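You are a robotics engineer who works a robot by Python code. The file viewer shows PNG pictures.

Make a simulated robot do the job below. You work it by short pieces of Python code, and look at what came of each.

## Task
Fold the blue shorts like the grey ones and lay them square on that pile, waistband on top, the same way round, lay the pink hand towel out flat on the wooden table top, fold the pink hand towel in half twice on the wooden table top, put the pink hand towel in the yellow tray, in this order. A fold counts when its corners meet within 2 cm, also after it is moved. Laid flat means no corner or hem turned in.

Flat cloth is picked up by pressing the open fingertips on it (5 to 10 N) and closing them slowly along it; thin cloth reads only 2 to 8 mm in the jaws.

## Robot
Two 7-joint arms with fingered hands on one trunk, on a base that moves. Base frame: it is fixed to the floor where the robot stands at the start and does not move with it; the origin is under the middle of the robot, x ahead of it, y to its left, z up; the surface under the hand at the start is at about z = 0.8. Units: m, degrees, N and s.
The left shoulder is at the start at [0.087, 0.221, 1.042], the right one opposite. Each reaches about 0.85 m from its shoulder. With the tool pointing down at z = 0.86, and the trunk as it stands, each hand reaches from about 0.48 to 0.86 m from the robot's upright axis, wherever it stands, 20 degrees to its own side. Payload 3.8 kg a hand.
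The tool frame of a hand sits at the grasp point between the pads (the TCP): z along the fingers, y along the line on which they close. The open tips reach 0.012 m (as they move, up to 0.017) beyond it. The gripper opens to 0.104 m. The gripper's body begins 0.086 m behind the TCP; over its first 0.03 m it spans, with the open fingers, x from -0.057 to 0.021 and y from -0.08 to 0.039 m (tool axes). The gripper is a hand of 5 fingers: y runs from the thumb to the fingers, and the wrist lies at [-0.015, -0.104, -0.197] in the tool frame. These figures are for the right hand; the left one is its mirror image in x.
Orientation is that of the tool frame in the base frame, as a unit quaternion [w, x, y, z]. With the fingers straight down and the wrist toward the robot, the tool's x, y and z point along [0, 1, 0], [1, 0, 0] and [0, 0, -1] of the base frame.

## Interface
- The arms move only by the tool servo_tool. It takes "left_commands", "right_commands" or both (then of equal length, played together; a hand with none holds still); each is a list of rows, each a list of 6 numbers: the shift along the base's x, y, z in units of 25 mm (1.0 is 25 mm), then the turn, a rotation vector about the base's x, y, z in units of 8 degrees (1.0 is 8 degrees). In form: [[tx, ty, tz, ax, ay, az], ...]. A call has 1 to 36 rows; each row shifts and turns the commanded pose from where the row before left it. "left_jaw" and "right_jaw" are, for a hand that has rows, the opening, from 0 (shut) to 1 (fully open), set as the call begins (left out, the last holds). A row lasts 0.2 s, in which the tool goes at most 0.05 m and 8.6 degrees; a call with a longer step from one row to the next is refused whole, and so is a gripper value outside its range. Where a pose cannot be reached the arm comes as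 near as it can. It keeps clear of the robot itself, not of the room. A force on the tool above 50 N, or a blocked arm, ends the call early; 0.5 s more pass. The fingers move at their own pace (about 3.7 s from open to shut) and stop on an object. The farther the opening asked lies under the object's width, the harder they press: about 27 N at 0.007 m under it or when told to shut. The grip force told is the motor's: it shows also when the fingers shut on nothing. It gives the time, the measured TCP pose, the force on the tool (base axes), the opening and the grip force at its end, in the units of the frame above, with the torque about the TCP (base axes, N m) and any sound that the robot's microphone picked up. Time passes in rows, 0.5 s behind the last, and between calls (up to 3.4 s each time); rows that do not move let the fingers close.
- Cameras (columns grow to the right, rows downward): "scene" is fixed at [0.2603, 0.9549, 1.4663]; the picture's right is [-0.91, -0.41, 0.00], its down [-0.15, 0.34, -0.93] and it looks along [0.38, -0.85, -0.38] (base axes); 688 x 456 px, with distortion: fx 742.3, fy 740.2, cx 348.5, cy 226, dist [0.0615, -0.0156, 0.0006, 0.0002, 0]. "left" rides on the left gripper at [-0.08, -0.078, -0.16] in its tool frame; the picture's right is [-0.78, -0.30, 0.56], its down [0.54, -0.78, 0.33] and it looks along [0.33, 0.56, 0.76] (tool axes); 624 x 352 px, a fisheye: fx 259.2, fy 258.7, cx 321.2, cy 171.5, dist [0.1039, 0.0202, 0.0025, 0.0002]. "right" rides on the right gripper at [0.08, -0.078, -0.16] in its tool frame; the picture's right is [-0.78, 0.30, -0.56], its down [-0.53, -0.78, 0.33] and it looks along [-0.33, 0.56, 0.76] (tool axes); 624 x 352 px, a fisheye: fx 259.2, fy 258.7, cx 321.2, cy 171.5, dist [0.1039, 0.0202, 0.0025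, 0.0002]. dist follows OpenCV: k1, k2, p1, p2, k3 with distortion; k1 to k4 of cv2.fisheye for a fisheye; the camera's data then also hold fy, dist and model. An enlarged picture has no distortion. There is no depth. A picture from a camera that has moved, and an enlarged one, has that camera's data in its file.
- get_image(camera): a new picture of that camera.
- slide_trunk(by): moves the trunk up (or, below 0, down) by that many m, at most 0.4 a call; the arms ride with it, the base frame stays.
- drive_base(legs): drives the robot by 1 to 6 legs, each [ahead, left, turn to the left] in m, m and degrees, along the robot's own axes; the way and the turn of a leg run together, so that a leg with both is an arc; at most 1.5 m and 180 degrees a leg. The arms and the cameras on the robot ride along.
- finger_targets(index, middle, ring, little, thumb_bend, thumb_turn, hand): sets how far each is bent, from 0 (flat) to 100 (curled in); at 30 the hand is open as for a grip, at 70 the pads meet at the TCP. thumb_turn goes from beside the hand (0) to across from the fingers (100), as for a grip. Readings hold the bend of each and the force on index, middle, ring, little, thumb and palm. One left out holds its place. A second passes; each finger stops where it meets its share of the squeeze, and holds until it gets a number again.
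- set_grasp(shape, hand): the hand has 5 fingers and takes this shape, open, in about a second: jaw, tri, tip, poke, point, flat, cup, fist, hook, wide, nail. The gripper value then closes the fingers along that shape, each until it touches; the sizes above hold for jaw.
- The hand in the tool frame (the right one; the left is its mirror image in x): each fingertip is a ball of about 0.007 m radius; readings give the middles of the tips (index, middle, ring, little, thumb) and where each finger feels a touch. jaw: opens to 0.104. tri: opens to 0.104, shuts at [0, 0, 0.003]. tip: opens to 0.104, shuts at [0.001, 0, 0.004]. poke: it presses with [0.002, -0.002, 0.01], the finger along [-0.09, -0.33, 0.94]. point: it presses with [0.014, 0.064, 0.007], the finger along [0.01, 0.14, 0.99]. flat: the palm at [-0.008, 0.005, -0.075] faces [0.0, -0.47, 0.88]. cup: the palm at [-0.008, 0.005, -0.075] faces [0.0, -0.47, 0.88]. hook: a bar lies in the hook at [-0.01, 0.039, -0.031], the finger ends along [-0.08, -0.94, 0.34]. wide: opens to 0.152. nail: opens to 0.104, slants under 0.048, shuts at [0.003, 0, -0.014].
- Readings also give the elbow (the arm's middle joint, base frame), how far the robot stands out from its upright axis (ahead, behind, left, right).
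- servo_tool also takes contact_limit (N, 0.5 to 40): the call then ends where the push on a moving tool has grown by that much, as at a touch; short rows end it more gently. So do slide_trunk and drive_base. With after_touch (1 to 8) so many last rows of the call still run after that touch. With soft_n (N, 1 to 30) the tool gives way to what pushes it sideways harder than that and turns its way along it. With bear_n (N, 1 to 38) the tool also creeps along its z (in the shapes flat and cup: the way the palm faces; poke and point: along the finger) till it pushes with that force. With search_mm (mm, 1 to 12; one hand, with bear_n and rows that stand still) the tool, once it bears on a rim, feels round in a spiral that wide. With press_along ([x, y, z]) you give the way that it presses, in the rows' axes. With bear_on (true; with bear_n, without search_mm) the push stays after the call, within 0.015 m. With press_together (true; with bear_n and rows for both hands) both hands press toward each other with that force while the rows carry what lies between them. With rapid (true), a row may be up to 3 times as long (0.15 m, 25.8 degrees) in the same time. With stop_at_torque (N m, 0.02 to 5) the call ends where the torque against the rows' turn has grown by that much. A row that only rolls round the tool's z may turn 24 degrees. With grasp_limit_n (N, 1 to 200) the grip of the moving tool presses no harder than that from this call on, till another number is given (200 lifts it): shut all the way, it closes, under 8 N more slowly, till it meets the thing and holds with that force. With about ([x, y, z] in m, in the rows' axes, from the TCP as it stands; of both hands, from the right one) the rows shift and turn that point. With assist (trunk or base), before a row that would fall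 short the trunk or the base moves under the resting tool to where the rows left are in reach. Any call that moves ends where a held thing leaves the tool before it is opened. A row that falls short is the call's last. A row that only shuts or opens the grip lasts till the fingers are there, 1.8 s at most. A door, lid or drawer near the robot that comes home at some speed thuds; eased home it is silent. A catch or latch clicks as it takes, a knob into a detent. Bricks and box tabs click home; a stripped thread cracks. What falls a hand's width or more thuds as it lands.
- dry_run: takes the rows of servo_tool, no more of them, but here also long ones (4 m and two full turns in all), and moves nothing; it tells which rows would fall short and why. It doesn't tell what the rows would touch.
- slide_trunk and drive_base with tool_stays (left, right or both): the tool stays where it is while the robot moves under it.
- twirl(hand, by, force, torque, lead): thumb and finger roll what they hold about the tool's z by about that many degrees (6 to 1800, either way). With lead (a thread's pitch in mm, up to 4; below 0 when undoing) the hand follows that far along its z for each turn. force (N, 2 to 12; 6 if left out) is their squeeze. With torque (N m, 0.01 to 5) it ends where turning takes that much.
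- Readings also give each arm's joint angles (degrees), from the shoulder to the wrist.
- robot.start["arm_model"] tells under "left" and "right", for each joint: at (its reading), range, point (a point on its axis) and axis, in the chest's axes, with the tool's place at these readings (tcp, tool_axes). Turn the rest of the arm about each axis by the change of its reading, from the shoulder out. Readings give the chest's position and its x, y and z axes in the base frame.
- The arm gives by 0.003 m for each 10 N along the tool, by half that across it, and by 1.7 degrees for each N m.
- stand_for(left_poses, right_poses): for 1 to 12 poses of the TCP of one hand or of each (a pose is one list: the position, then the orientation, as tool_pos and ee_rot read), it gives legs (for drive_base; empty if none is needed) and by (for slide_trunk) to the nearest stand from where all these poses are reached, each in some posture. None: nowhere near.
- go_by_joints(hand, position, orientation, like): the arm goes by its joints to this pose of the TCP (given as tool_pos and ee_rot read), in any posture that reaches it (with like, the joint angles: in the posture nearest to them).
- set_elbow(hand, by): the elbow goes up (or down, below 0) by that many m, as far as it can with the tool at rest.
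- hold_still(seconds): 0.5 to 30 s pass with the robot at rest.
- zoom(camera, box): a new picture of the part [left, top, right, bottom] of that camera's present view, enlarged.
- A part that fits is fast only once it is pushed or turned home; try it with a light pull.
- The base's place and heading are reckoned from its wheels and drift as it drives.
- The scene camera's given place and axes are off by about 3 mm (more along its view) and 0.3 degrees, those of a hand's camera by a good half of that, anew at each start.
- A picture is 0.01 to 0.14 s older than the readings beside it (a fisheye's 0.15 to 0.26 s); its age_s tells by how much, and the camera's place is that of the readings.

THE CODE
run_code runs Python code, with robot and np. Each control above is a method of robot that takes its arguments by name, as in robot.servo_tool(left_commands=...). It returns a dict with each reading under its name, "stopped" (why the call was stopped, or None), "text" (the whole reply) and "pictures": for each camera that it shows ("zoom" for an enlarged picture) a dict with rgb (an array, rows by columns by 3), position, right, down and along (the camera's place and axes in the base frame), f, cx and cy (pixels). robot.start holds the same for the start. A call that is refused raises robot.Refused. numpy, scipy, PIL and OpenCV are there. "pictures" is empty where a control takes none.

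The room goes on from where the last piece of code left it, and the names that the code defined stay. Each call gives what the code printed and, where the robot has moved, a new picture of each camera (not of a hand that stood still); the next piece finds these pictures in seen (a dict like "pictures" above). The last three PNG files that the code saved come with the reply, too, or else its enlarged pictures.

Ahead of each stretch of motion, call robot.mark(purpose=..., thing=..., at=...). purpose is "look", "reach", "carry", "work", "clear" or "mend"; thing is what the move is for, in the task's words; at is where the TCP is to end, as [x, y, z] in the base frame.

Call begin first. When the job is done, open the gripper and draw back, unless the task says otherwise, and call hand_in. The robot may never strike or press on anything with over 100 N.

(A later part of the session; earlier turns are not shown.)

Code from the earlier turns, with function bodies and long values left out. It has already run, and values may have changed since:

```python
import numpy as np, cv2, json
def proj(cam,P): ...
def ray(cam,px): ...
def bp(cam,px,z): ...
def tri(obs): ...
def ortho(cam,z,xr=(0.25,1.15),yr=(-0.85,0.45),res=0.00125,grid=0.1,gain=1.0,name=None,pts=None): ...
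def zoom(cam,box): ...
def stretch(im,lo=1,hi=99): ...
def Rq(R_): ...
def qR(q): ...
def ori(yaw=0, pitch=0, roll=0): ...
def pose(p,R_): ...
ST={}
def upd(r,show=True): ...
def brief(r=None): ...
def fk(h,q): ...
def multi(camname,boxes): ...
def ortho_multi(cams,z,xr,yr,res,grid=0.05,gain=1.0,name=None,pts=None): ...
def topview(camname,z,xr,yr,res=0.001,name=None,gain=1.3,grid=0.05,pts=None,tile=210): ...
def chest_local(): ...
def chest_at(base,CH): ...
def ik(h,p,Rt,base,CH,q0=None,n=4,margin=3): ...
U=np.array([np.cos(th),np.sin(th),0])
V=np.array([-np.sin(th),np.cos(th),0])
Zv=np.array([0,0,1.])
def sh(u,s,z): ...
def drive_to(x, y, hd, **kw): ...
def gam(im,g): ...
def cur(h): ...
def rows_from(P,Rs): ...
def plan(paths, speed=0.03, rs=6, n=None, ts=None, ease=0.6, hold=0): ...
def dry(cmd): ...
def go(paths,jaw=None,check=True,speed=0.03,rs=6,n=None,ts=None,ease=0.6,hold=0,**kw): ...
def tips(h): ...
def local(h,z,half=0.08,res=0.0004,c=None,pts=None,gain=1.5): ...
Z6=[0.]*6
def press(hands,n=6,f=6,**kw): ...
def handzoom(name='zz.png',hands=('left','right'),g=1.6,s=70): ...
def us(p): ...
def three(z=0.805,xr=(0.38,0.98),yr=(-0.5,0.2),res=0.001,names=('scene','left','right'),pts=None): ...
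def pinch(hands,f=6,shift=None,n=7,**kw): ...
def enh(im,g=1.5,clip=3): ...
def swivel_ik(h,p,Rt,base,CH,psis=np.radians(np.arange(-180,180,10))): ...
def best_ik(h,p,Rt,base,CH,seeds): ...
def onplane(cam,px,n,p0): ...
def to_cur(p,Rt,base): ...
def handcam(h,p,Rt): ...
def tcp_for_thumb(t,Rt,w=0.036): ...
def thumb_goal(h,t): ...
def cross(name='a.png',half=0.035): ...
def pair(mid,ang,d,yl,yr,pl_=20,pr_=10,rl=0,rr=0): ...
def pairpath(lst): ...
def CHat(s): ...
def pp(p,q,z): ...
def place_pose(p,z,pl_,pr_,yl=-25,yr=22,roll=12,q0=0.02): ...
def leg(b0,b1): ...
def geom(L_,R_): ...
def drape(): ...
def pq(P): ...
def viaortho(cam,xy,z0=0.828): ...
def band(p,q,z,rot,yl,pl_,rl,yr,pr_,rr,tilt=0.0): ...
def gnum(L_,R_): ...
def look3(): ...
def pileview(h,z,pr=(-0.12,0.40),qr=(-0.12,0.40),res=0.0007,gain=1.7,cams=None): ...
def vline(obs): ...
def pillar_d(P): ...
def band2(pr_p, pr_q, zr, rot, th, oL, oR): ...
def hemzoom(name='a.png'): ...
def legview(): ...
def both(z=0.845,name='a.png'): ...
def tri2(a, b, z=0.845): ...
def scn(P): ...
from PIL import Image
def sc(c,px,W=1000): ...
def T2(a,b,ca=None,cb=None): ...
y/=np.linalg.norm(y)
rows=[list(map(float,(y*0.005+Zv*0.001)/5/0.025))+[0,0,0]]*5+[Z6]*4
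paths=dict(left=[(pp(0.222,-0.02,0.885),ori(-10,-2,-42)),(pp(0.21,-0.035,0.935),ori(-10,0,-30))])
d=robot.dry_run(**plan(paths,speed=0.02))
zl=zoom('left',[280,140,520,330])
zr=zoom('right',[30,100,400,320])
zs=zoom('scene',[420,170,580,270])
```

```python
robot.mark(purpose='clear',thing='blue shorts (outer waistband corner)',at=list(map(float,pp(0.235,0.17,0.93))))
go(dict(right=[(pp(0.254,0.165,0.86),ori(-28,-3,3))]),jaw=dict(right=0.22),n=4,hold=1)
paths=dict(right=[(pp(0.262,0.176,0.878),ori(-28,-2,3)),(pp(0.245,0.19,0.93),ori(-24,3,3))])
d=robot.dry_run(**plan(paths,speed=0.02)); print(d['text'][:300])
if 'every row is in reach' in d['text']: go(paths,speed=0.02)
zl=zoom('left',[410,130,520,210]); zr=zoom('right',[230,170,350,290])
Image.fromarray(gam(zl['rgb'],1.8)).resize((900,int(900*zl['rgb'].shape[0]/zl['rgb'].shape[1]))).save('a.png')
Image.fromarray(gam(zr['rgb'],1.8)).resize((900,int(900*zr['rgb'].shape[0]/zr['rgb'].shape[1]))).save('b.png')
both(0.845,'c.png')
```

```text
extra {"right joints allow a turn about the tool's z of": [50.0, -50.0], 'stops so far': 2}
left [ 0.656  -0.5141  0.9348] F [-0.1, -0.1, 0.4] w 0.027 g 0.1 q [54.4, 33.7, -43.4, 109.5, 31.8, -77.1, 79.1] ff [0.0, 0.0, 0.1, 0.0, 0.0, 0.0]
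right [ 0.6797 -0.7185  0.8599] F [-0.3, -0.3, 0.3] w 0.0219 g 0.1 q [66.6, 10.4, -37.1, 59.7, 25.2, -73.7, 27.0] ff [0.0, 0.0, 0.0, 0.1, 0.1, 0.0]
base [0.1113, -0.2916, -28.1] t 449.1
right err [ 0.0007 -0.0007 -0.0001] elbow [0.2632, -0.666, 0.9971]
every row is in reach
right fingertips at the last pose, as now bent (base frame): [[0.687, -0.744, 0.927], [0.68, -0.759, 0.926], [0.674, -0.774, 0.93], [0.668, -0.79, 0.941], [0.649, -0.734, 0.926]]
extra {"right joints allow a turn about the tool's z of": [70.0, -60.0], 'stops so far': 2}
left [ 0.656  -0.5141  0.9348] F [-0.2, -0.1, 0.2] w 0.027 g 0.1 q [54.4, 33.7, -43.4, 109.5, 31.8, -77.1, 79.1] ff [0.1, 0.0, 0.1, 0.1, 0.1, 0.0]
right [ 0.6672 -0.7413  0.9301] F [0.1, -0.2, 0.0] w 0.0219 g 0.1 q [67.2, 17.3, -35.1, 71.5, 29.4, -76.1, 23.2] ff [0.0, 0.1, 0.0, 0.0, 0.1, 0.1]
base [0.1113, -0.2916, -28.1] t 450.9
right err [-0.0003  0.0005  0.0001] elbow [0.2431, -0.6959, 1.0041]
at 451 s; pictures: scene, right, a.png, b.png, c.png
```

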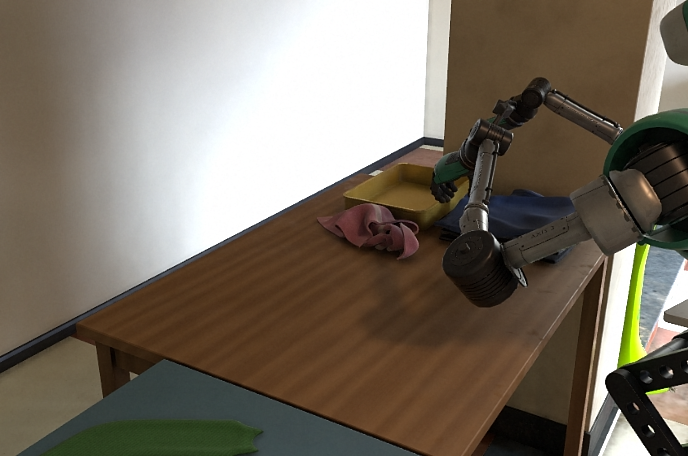

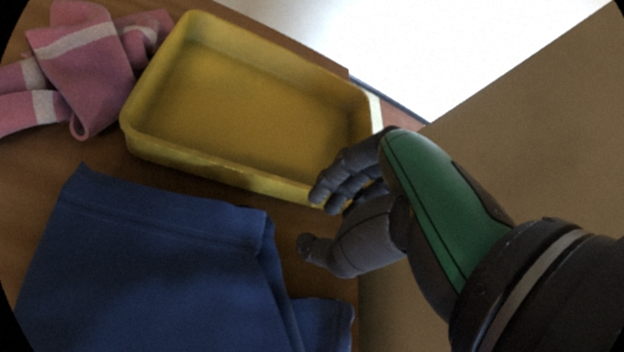

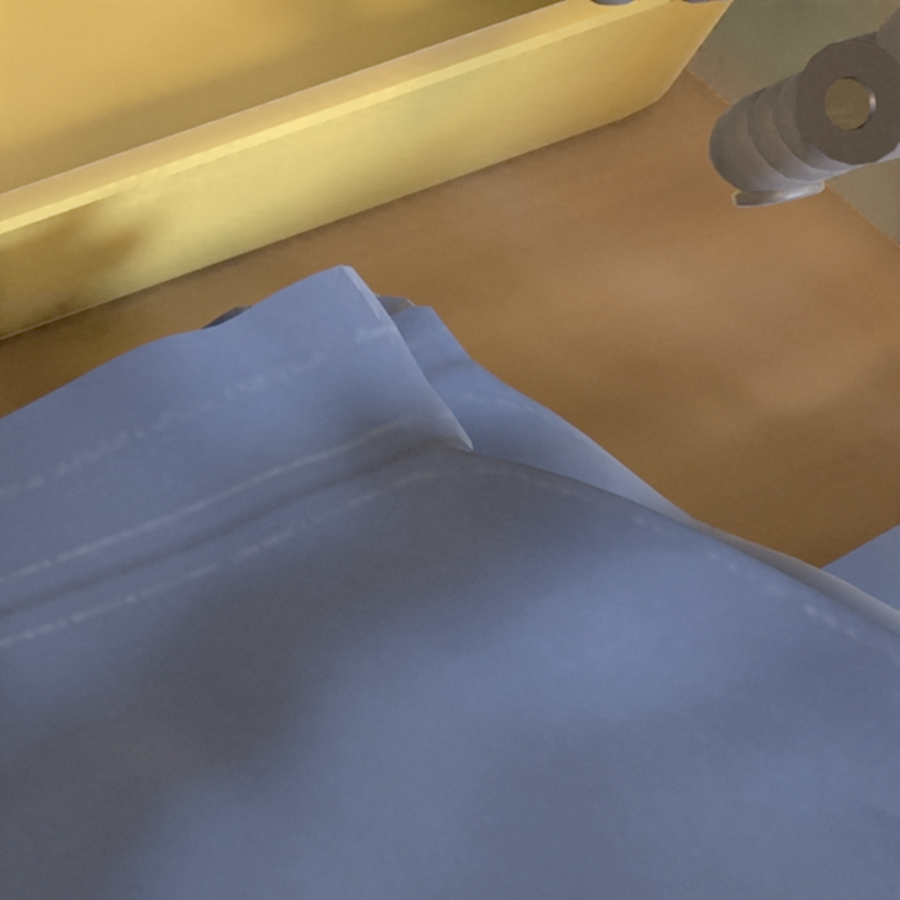

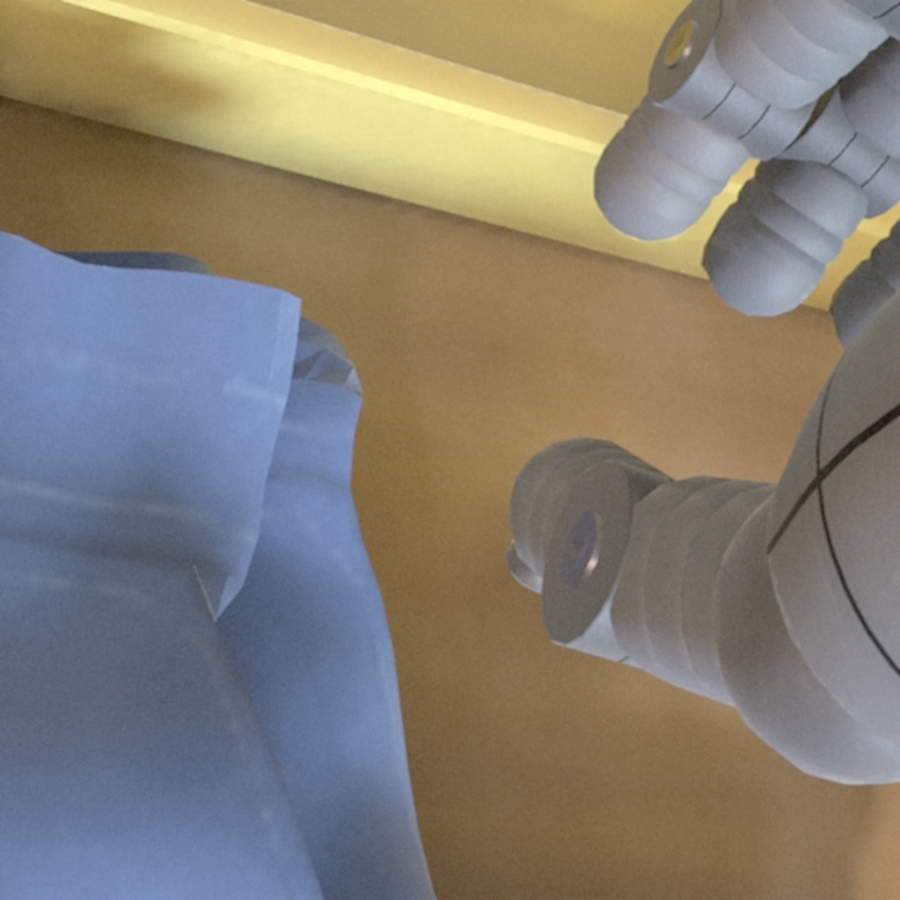

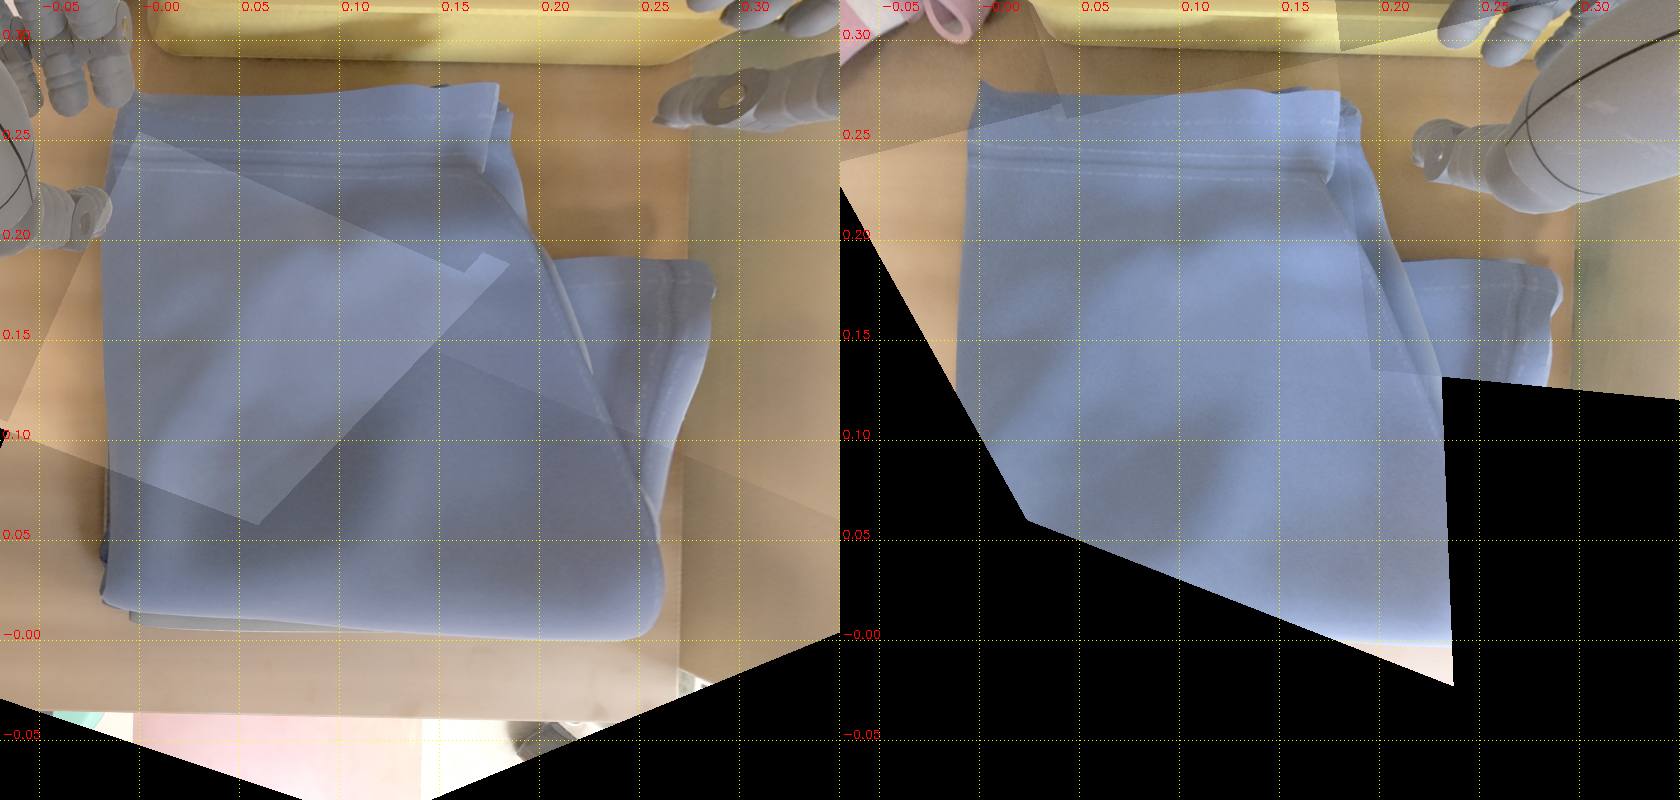

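```python
def T2w(a,b,ca,cb,W=900):
    P,res=tri([(ca,sc(ca,a,W)),(cb,sc(cb,b,W))]); return P,res
for n_,a,b in [('B corner',(345,265),(300,297)),('T outer',(432,306),(361,396))]:
    P,res=T2w(a,b,zl,zr); print(n_,pq(P),P[2].round(3),res)
zs=zoom('scene',[305,180,435,275]); Image.fromarray(gam(zs['rgb'],1.5)).resize((1300,int(1300*zs['rgb'].shape[0]/zs['rgb'].shape[1])),Image.LANCZOS).save('a.png')
zr=zoom('right',[0,0,190,150]); Image.fromarray(gam(zr['rgb'],1.5)).resize((1000,int(1000*zr['rgb'].shape[0]/zr['rgb'].shape[1]))).save('b.png')
zl=zoom('left',[195,75,325,175]); Image.fromarray(gam(zl['rgb'],1.5)).resize((900,int(900*zl['rgb'].shape[0]/zl['rgb'].shape[1]))).save('c.png')
```

```text
B corner [0.277 0.179] 0.844 [np.float64(0.0020449192973309434), np.float64(0.00204491929733075)]
T outer [0.265 0.193] 0.838 [np.float64(0.0015380716078473471), np.float64(0.0015380716078475627)]
at 451 s; pictures: a.png, b.png, c.png
```

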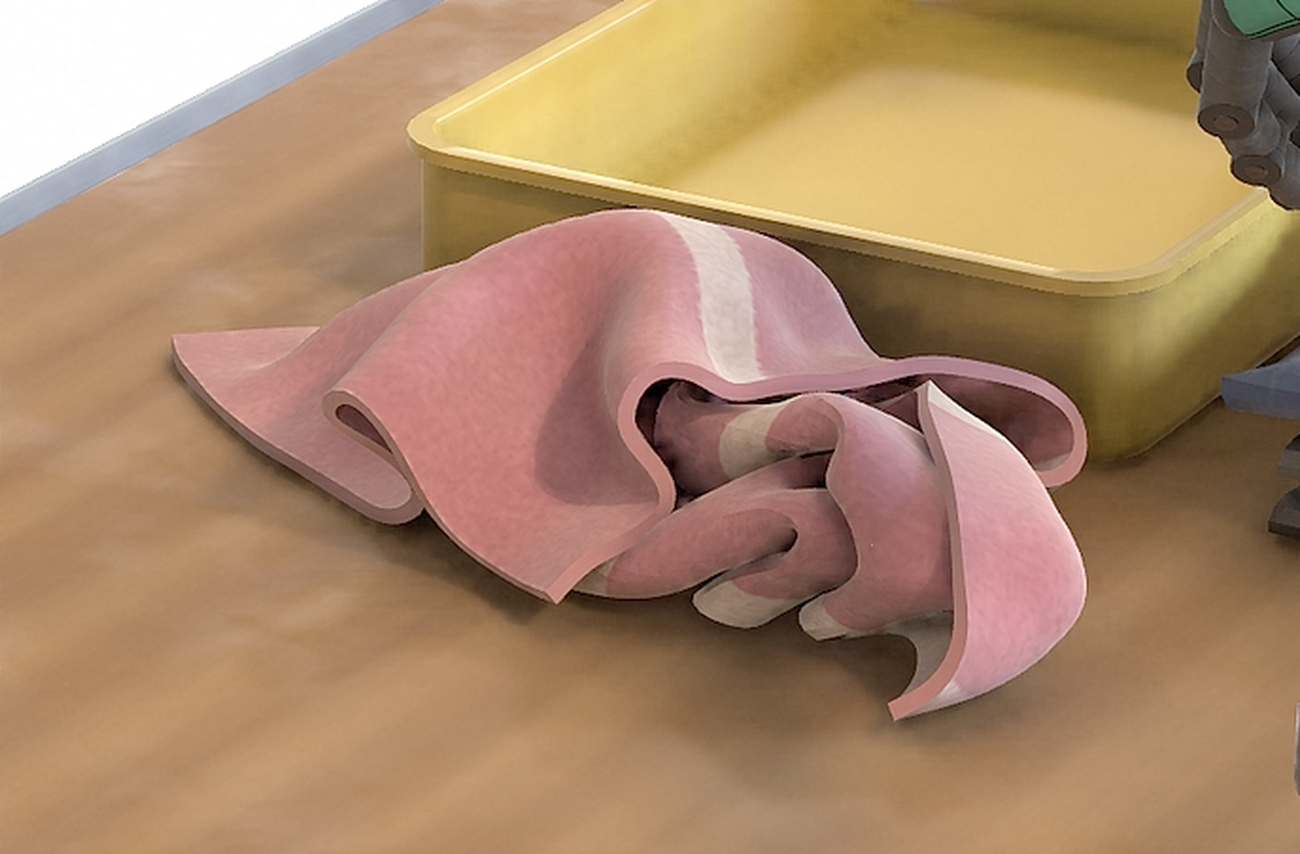

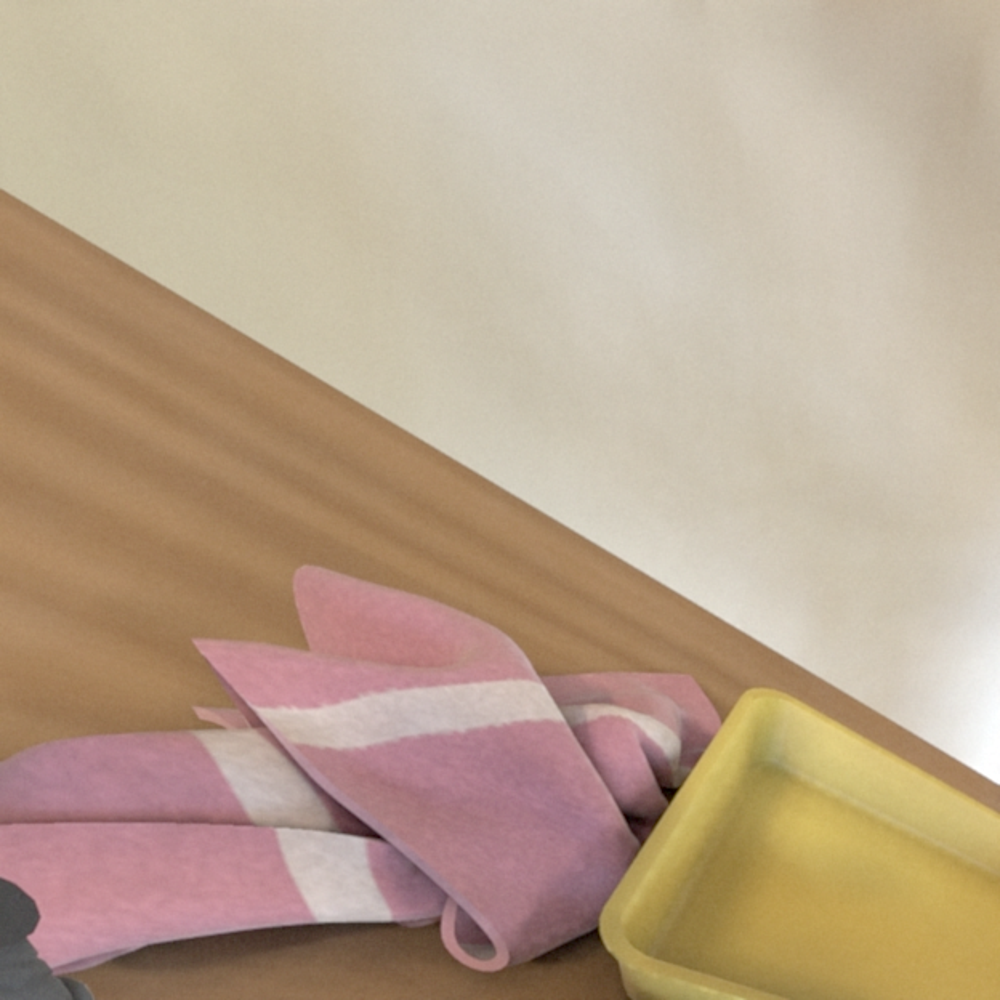

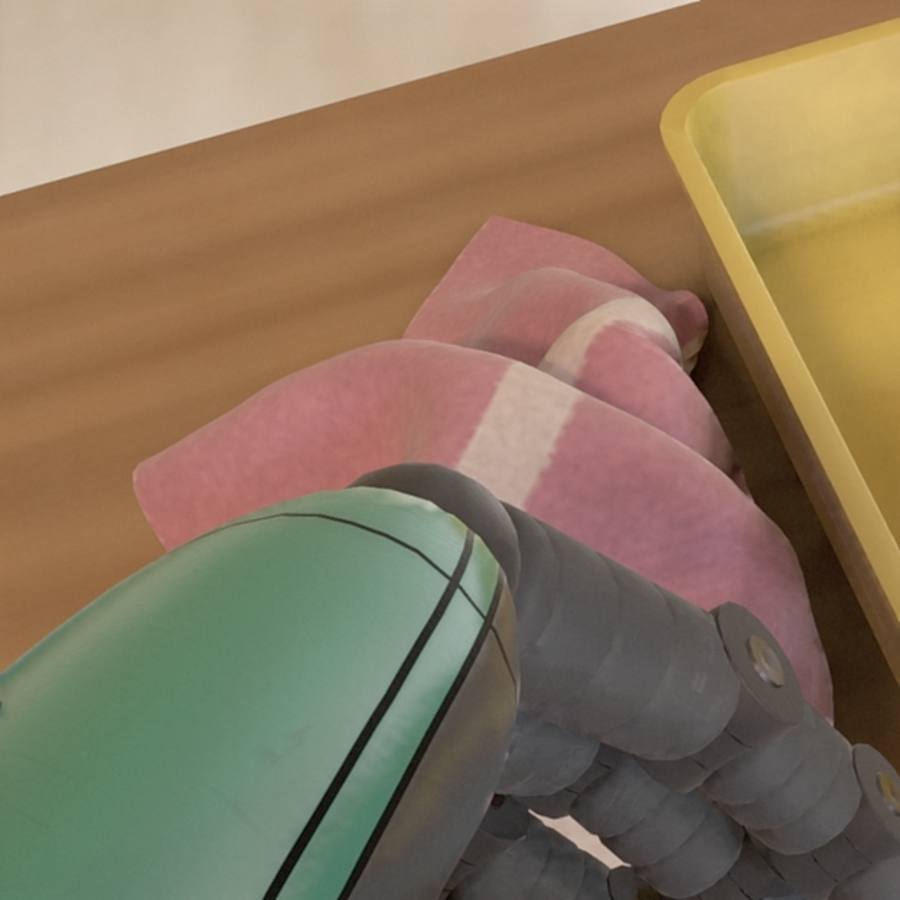

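```python
z1=zoom('scene',[355,212,425,264]); Image.fromarray(gam(z1['rgb'],1.7)).resize((1300,int(1300*z1['rgb'].shape[0]/z1['rgb'].shape[1])),Image.LANCZOS).save('a.png')
z2=zoom('right',[0,30,100,150]); Image.fromarray(gam(z2['rgb'],1.6)).resize((1000,int(1000*z2['rgb'].shape[0]/z2['rgb'].shape[1]))).save('b.png')
def TT(*obs):
    P,res=tri([(c,sc(c,px,W)) for c,px,W in obs]); return P.round(3),np.round(res,4)
print('C1',TT((zs,(174,337),1300),(zl,(492,216),900),(zr,(692,675),1000)))
print('C2',TT((zs,(553,593),1300),(zr,(194,640),1000)))
print('loop top',TT((zs,(335,393),1300),(zr,(302,568),1000),(zl,(137,468),900)))
print('E2 loop',TT((zs,(1082,445),1300),(zr,(490,968),1000)))
print('stripe at E2',TT((zs,(740,385),1300),(zr,(275,728),1000)))
print('fold on table',bp(zs,sc(zs,(400,520),1300),0.803).round(3),'C3',bp(zs,sc(zs,(897,718),1300),0.803).round(3))
```

```text
C1 (array([ 1.019, -0.558,  0.803]), array([0.0049, 0.006 , 0.0056]))
C2 (array([ 0.859, -0.428,  0.819]), array([0.0171, 0.0171]))
loop top (array([ 0.915, -0.442,  0.846]), array([0.0037, 0.0029, 0.0038]))
E2 loop (array([ 0.752, -0.542,  0.82 ]), array([0.0028, 0.0028]))
stripe at E2 (array([ 0.819, -0.475,  0.851]), array([0.0025, 0.0025]))
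fold on table [ 0.904 -0.462  0.803] C3 [ 0.747 -0.401  0.803]
at 451 s; pictures: a.png, b.png
```

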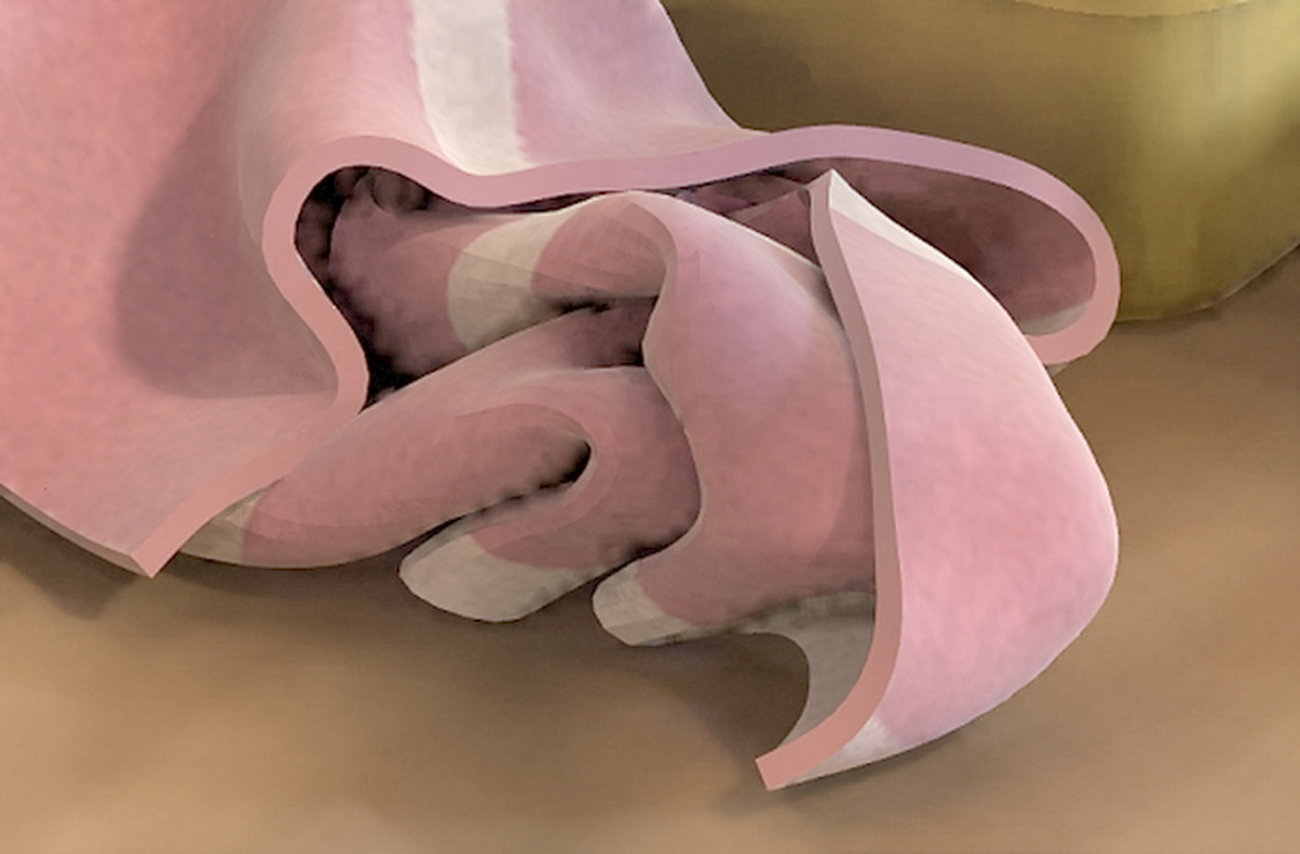

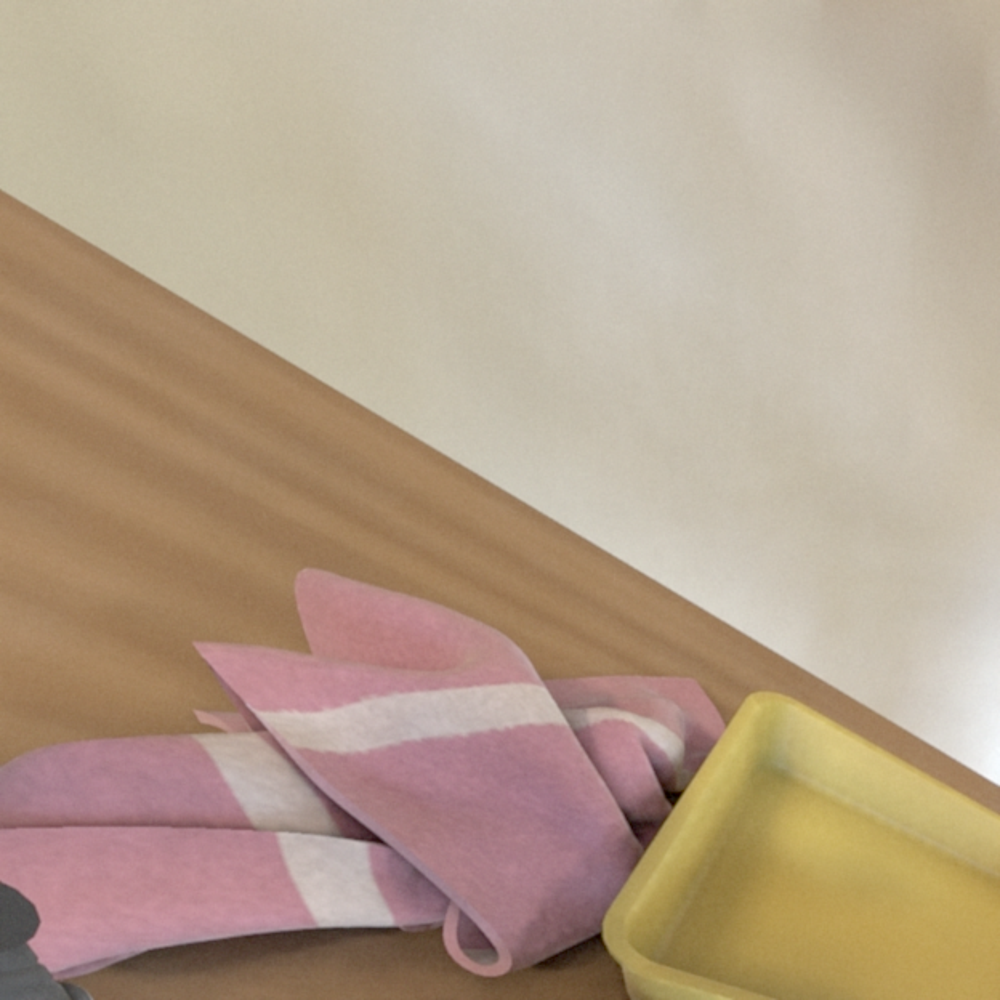

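```python
print('C2',TT((zs,(553,593),1300),(zr,(195,709),1000)))
print('E2 hump',TT((zs,(630,400),1300),(zr,(194,640),1000)))
for n_,px in [('C2',(553,597)),('short edge a',(480,555)),('short edge b',(425,505)),('E2 a',(610,545)),('E2 b',(665,505))]:
    print(n_,[bp(zs,sc(zs,px,1300),z).round(3) for z in(0.805,0.815,0.83)])
print(U,V)
print(ST['stands out'],ST['chest position'],ST['trunk travel left (down, up)'])
```

```text
C2 (array([ 0.85 , -0.428,  0.809]), array([0.0041, 0.0041]))
E2 hump (array([ 0.84 , -0.451,  0.855]), array([0.0052, 0.0052]))
C2 [array([ 0.848, -0.429,  0.805]), array([ 0.839, -0.408,  0.815]), array([ 0.825, -0.377,  0.83 ])]
short edge a [array([ 0.874, -0.446,  0.805]), array([ 0.865, -0.424,  0.815]), array([ 0.851, -0.393,  0.83 ])]
short edge b [array([ 0.9  , -0.469,  0.805]), array([ 0.89 , -0.448,  0.815]), array([ 0.876, -0.415,  0.83 ])]
E2 a [array([ 0.847, -0.465,  0.805]), array([ 0.838, -0.443,  0.815]), array([ 0.825, -0.411,  0.83 ])]
E2 b [array([ 0.844, -0.494,  0.805]), array([ 0.835, -0.472,  0.815]), array([ 0.822, -0.439,  0.83 ])]
[ 0.99233194 -0.12360148  0.        ] [0.12360148 0.99233194 0.        ]
[0.76, 0.36, 0.44, 0.37] [0.1224, -0.3003, 1.1391] [-0.213, 0.244]
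at 451 s; pictures: none, as the robot has not moved
```

```python
def uv(u,v,z=0.0): return U*u+V*v+Zv*z
def touv(P): return np.round([np.dot(P,U),np.dot(P,V)],3)
b=uv(0.165,-0.19); print(b)
robot.mark(purpose='reach',thing='pink hand towel',at=[0.82,-0.41,0.93])
r=drive_to(b[0],b[1],-7.0)
print(r['stopped'])
zs=zoom('scene',[305,180,435,275]); Image.fromarray(gam(zs['rgb'],1.5)).resize((1000,int(1000*zs['rgb'].shape[0]/zs['rgb'].shape[1])),Image.LANCZOS).save('a.png')
ps={h:robot.get_image(camera=h)['pictures'][h] for h in('left','right')}
Image.fromarray(np.vstack([gam(ps[h]['rgb'],1.4) for h in ps])).resize((1248,1408)).save('c.png')
```

```text
[ 0.14025049 -0.20893731  0.        ]
extra {'stops so far': 2}
left [ 0.7267 -0.2247  0.9353] F [0.3, -0.1, 0.4] w 0.027 g 0.1 q [54.5, 33.6, -43.6, 109.6, 31.7, -77.3, 79.0] ff [0.0, 0.1, 0.1, 0.0, 0.0, 0.1]
right [ 0.8184 -0.4331  0.9299] F [-0.4, -0.2, 0.1] w 0.0219 g 0.0 q [67.3, 17.2, -35.1, 71.4, 29.3, -76.1, 23.2] ff [0.0, 0.1, 0.1, 0.1, 0.0, 0.0]
base [0.1426, -0.2059, -7.3] t 452.5
None
at 453 s; pictures: scene, right, left, a.png, c.png
```

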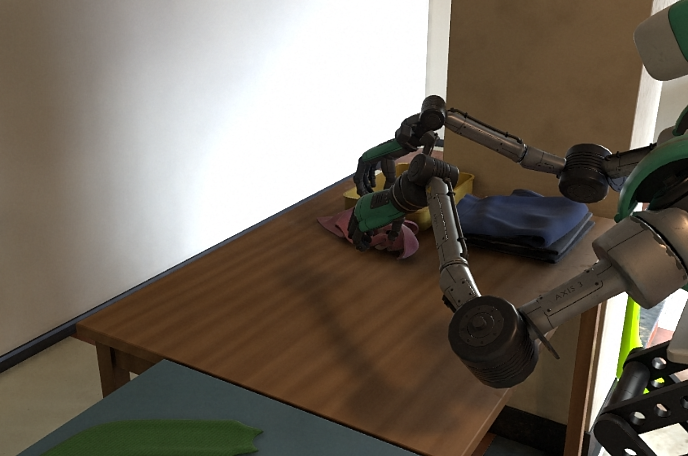

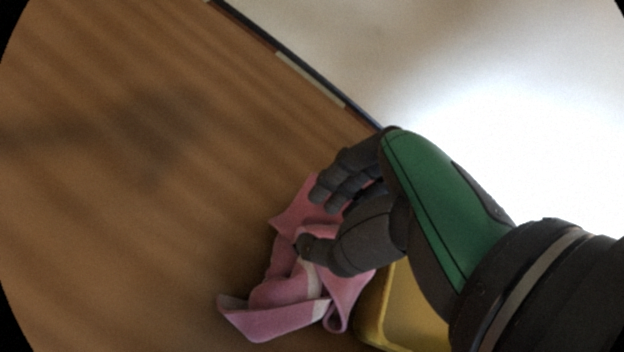

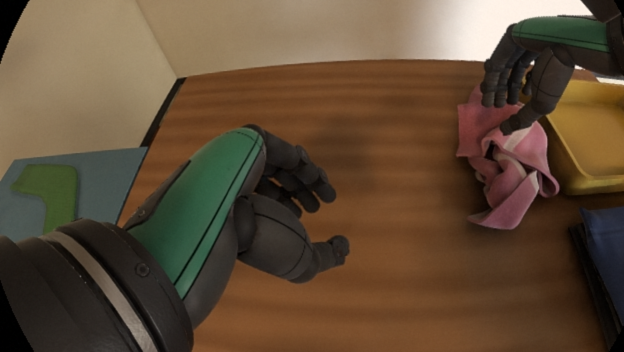

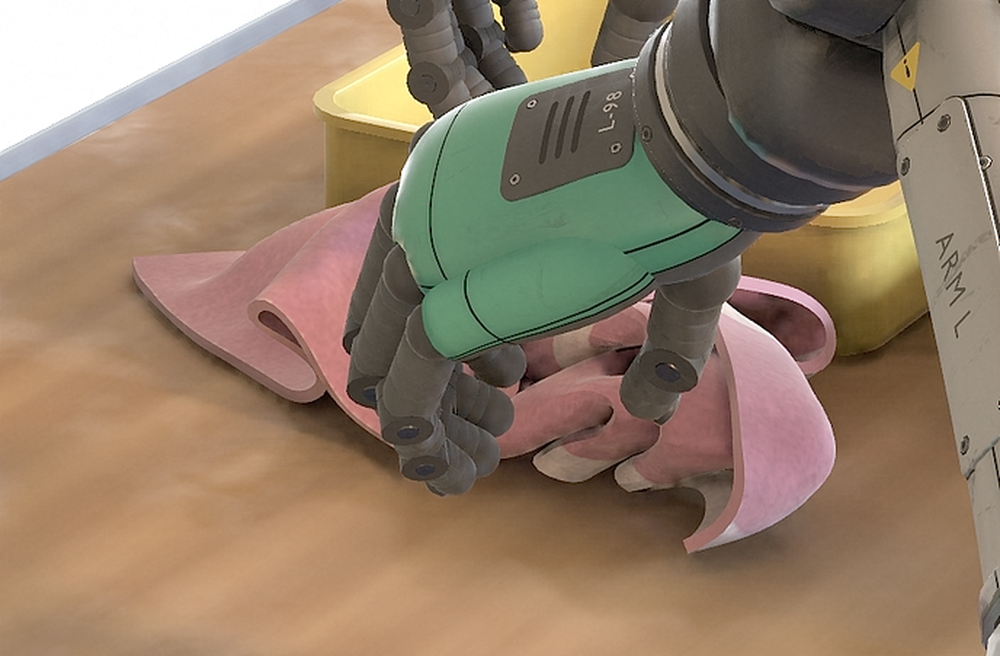

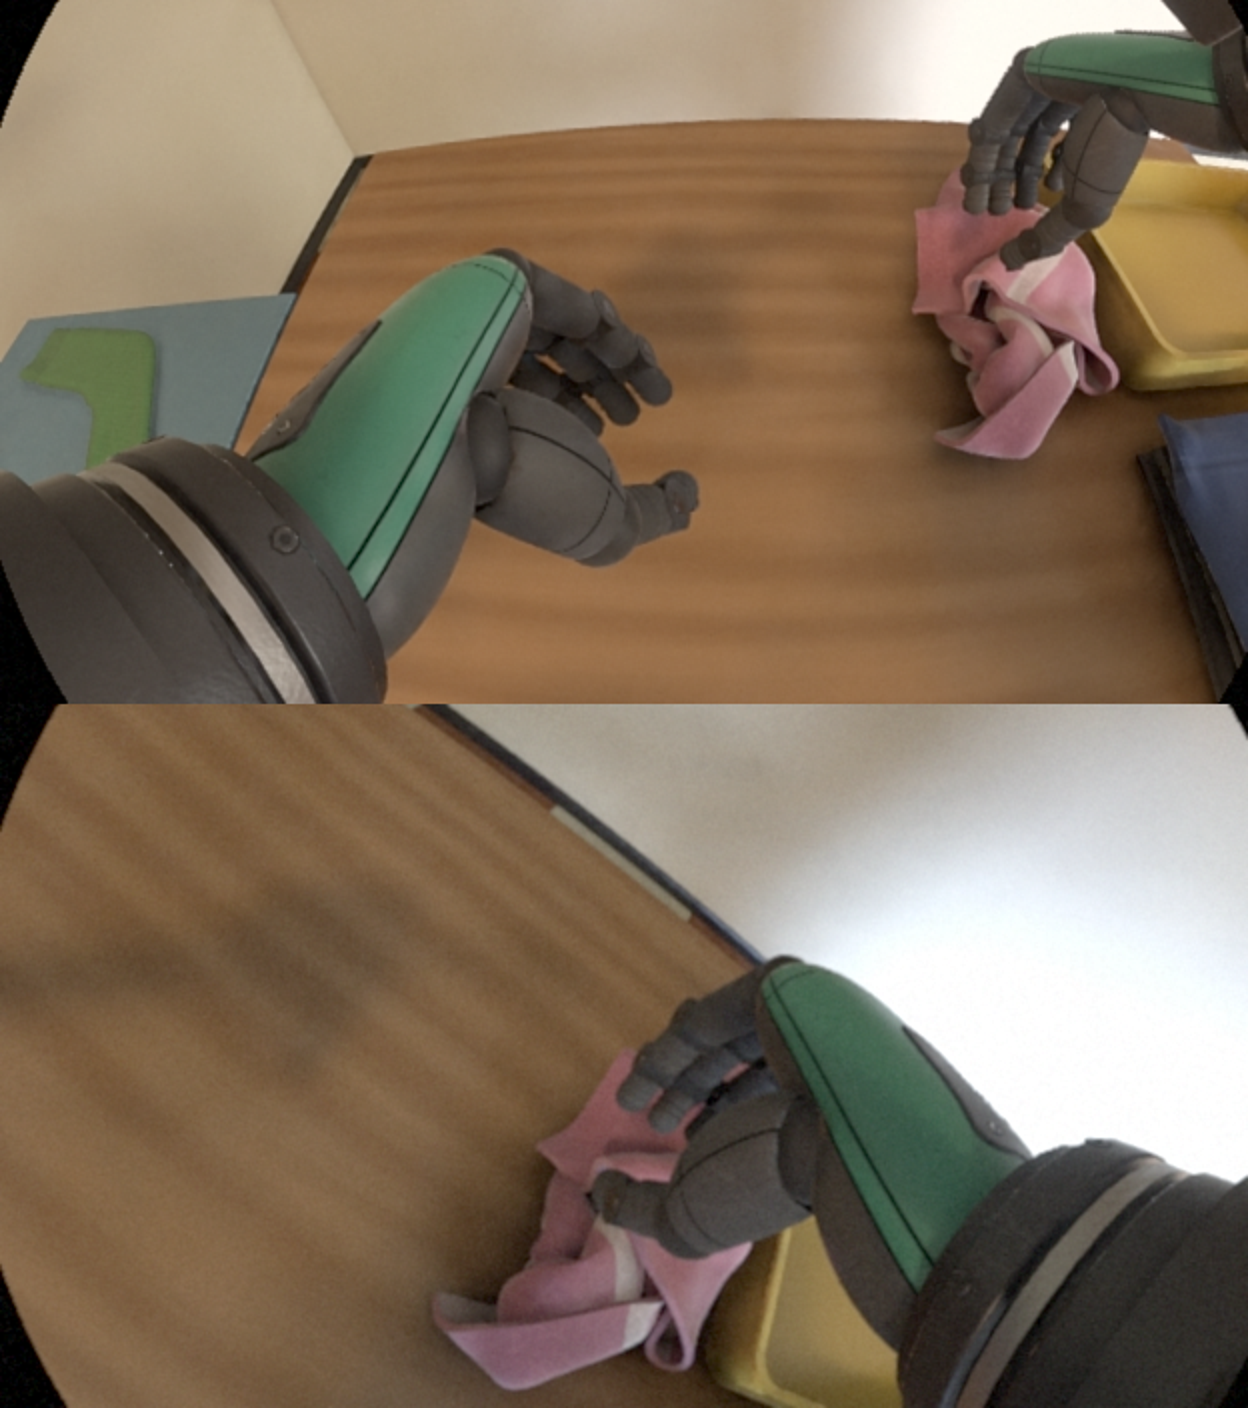

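```python
def save(c,name,g=1.6,W=1000): Image.fromarray(gam(c['rgb'],g)).resize((W,int(W*c['rgb'].shape[0]/c['rgb'].shape[1])),Image.LANCZOS).save(name)
zl=zoom('left',[445,90,575,240]); save(zl,'a.png')
zr=zoom('right',[205,170,375,350]); save(zr,'b.png')
zp=zoom('scene',[425,175,605,275]); save(zp,'c.png',2.1,1200)
```

```text
at 453 s; pictures: a.png, b.png, c.png
```

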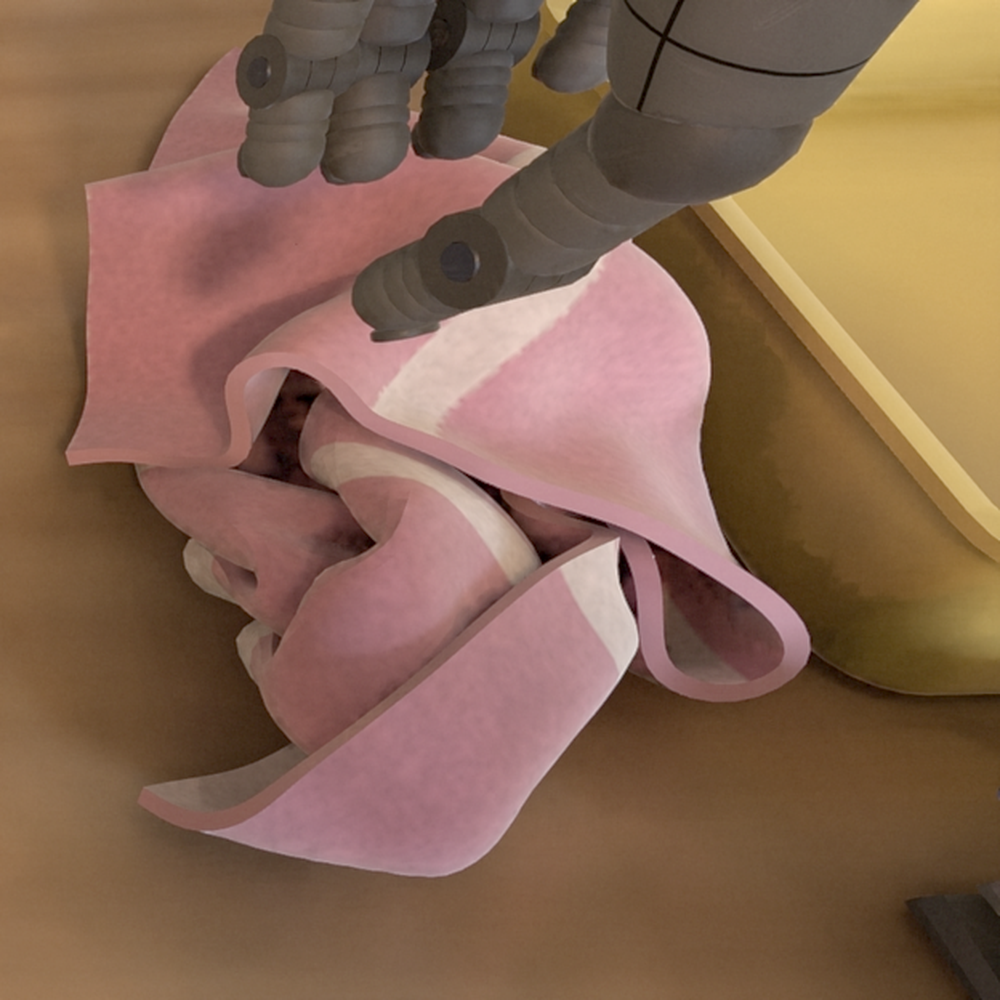

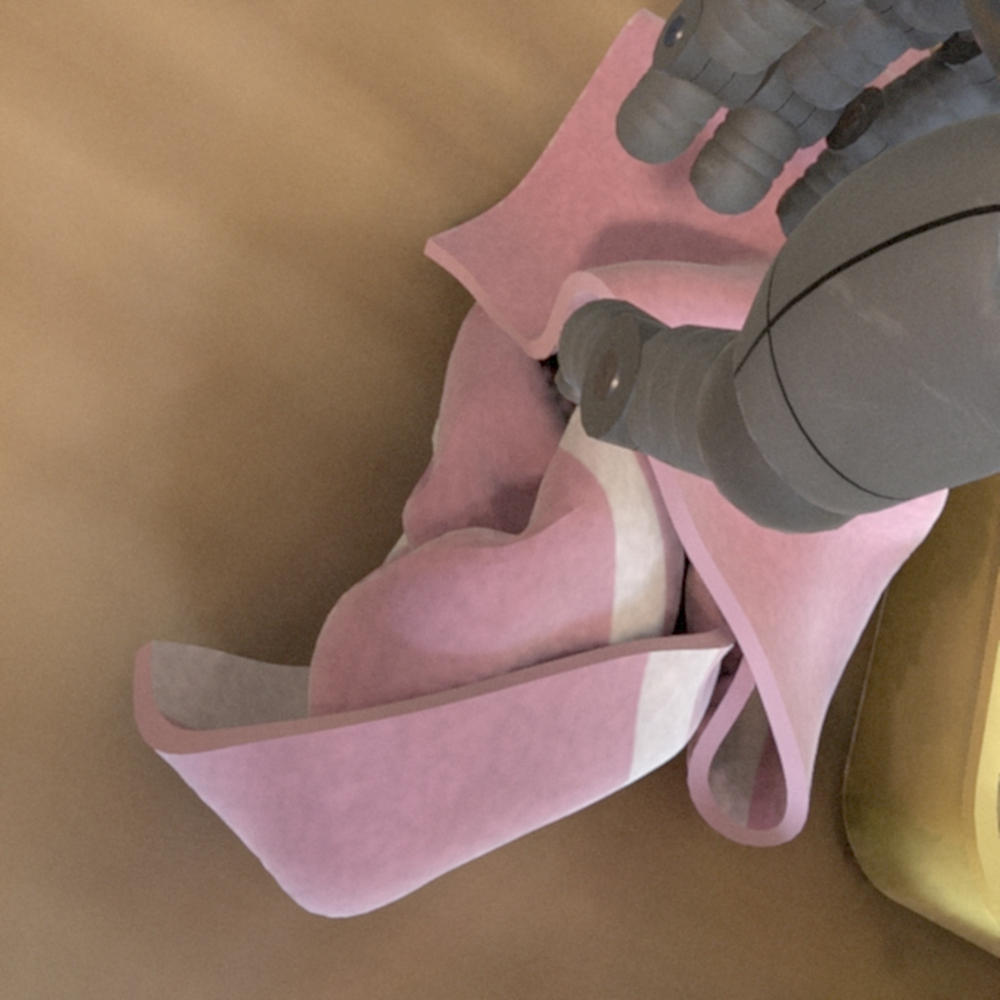

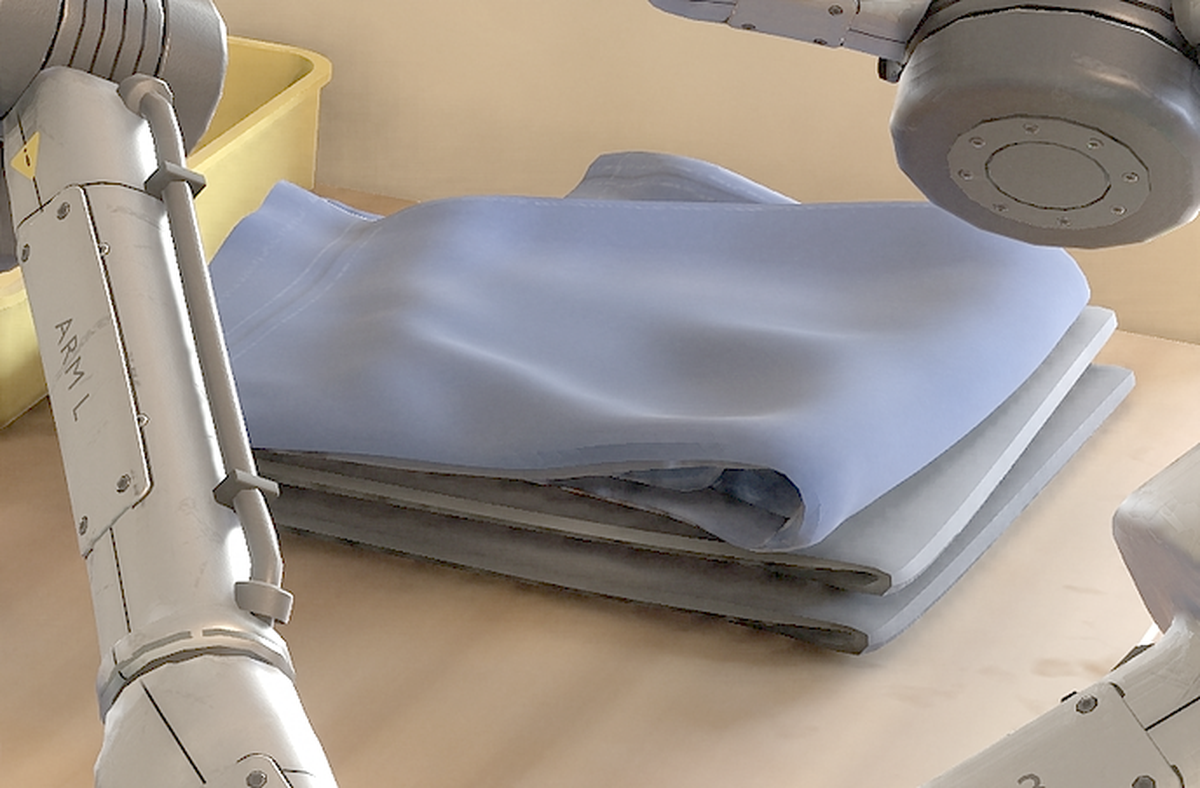

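```python
def LR(a,b): return TT((zl,a,1000),(zr,b,1000))
print('C2',LR((69,457),(427,247)))
print('E2 valley',LR((238,458),(540,352)))
print('E2 hump',LR((240,370),(578,280)))
print('short edge top',LR((87,187),(643,12)))
print('C3',LR((142,797),(148,650)))
print('E3 peak',LR((618,540),(732,640)))
print('E3 bend',LR((235,822),(180,745)))
print('roll low',LR((450,877),(335,915)))
for px in [(500,205),(545,160),(590,80),(480,290)]:
    print(px,[bp(zr,sc(zr,px),z).round(3) for z in(0.81,0.82,0.83)])
for px in [(82,420),(87,350),(88,270),(140,463)]:
    print('L',px,[bp(zl,sc(zl,px),z).round(3) for z in(0.81,0.82,0.83)])
```

```text
C2 (array([ 0.855, -0.433,  0.802]), array([0.0009, 0.0009]))
E2 valley (array([ 0.836, -0.464,  0.819]), array([0.0008, 0.0008]))
E2 hump (array([ 0.846, -0.458,  0.844]), array([0.0011, 0.0011]))
short edge top (array([ 0.93 , -0.459,  0.833]), array([0.0007, 0.0007]))
C3 (array([ 0.755, -0.41 ,  0.798]), array([0.0007, 0.0007]))
E3 peak (array([ 0.788, -0.521,  0.836]), array([0.0006, 0.0006]))
E3 bend (array([ 0.742, -0.42 ,  0.811]), array([0.001, 0.001]))
roll low (array([ 0.723, -0.46 ,  0.81 ]), array([0.0013, 0.0013]))
(500, 205) [array([ 0.87 , -0.446,  0.81 ]), array([ 0.865, -0.442,  0.82 ]), array([ 0.86 , -0.439,  0.83 ])]
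(545, 160) [array([ 0.887, -0.453,  0.81 ]), array([ 0.882, -0.45 ,  0.82 ]), array([ 0.876, -0.446,  0.83 ])]
(590, 80) [array([ 0.916, -0.459,  0.81 ]), array([ 0.91 , -0.455,  0.82 ]), array([ 0.904, -0.451,  0.83 ])]
(480, 290) [array([ 0.847, -0.448,  0.81 ]), array([ 0.843, -0.445,  0.82 ]), array([ 0.839, -0.441,  0.83 ])]
L (82, 420) [array([ 0.863, -0.436,  0.81 ]), array([ 0.856, -0.429,  0.82 ]), array([ 0.849, -0.422,  0.83 ])]
L (87, 350) [array([ 0.888, -0.448,  0.81 ]), array([ 0.88 , -0.441,  0.82 ]), array([ 0.872, -0.434,  0.83 ])]
L (88, 270) [array([ 0.919, -0.462,  0.81 ]), array([ 0.91 , -0.455,  0.82 ]), array([ 0.901, -0.447,  0.83 ])]
L (140, 463) [array([ 0.845, -0.445,  0.81 ]), array([ 0.839, -0.438,  0.82 ]), array([ 0.832, -0.431,  0.83 ])]
at 453 s; pictures: none, as the robot has not moved
```

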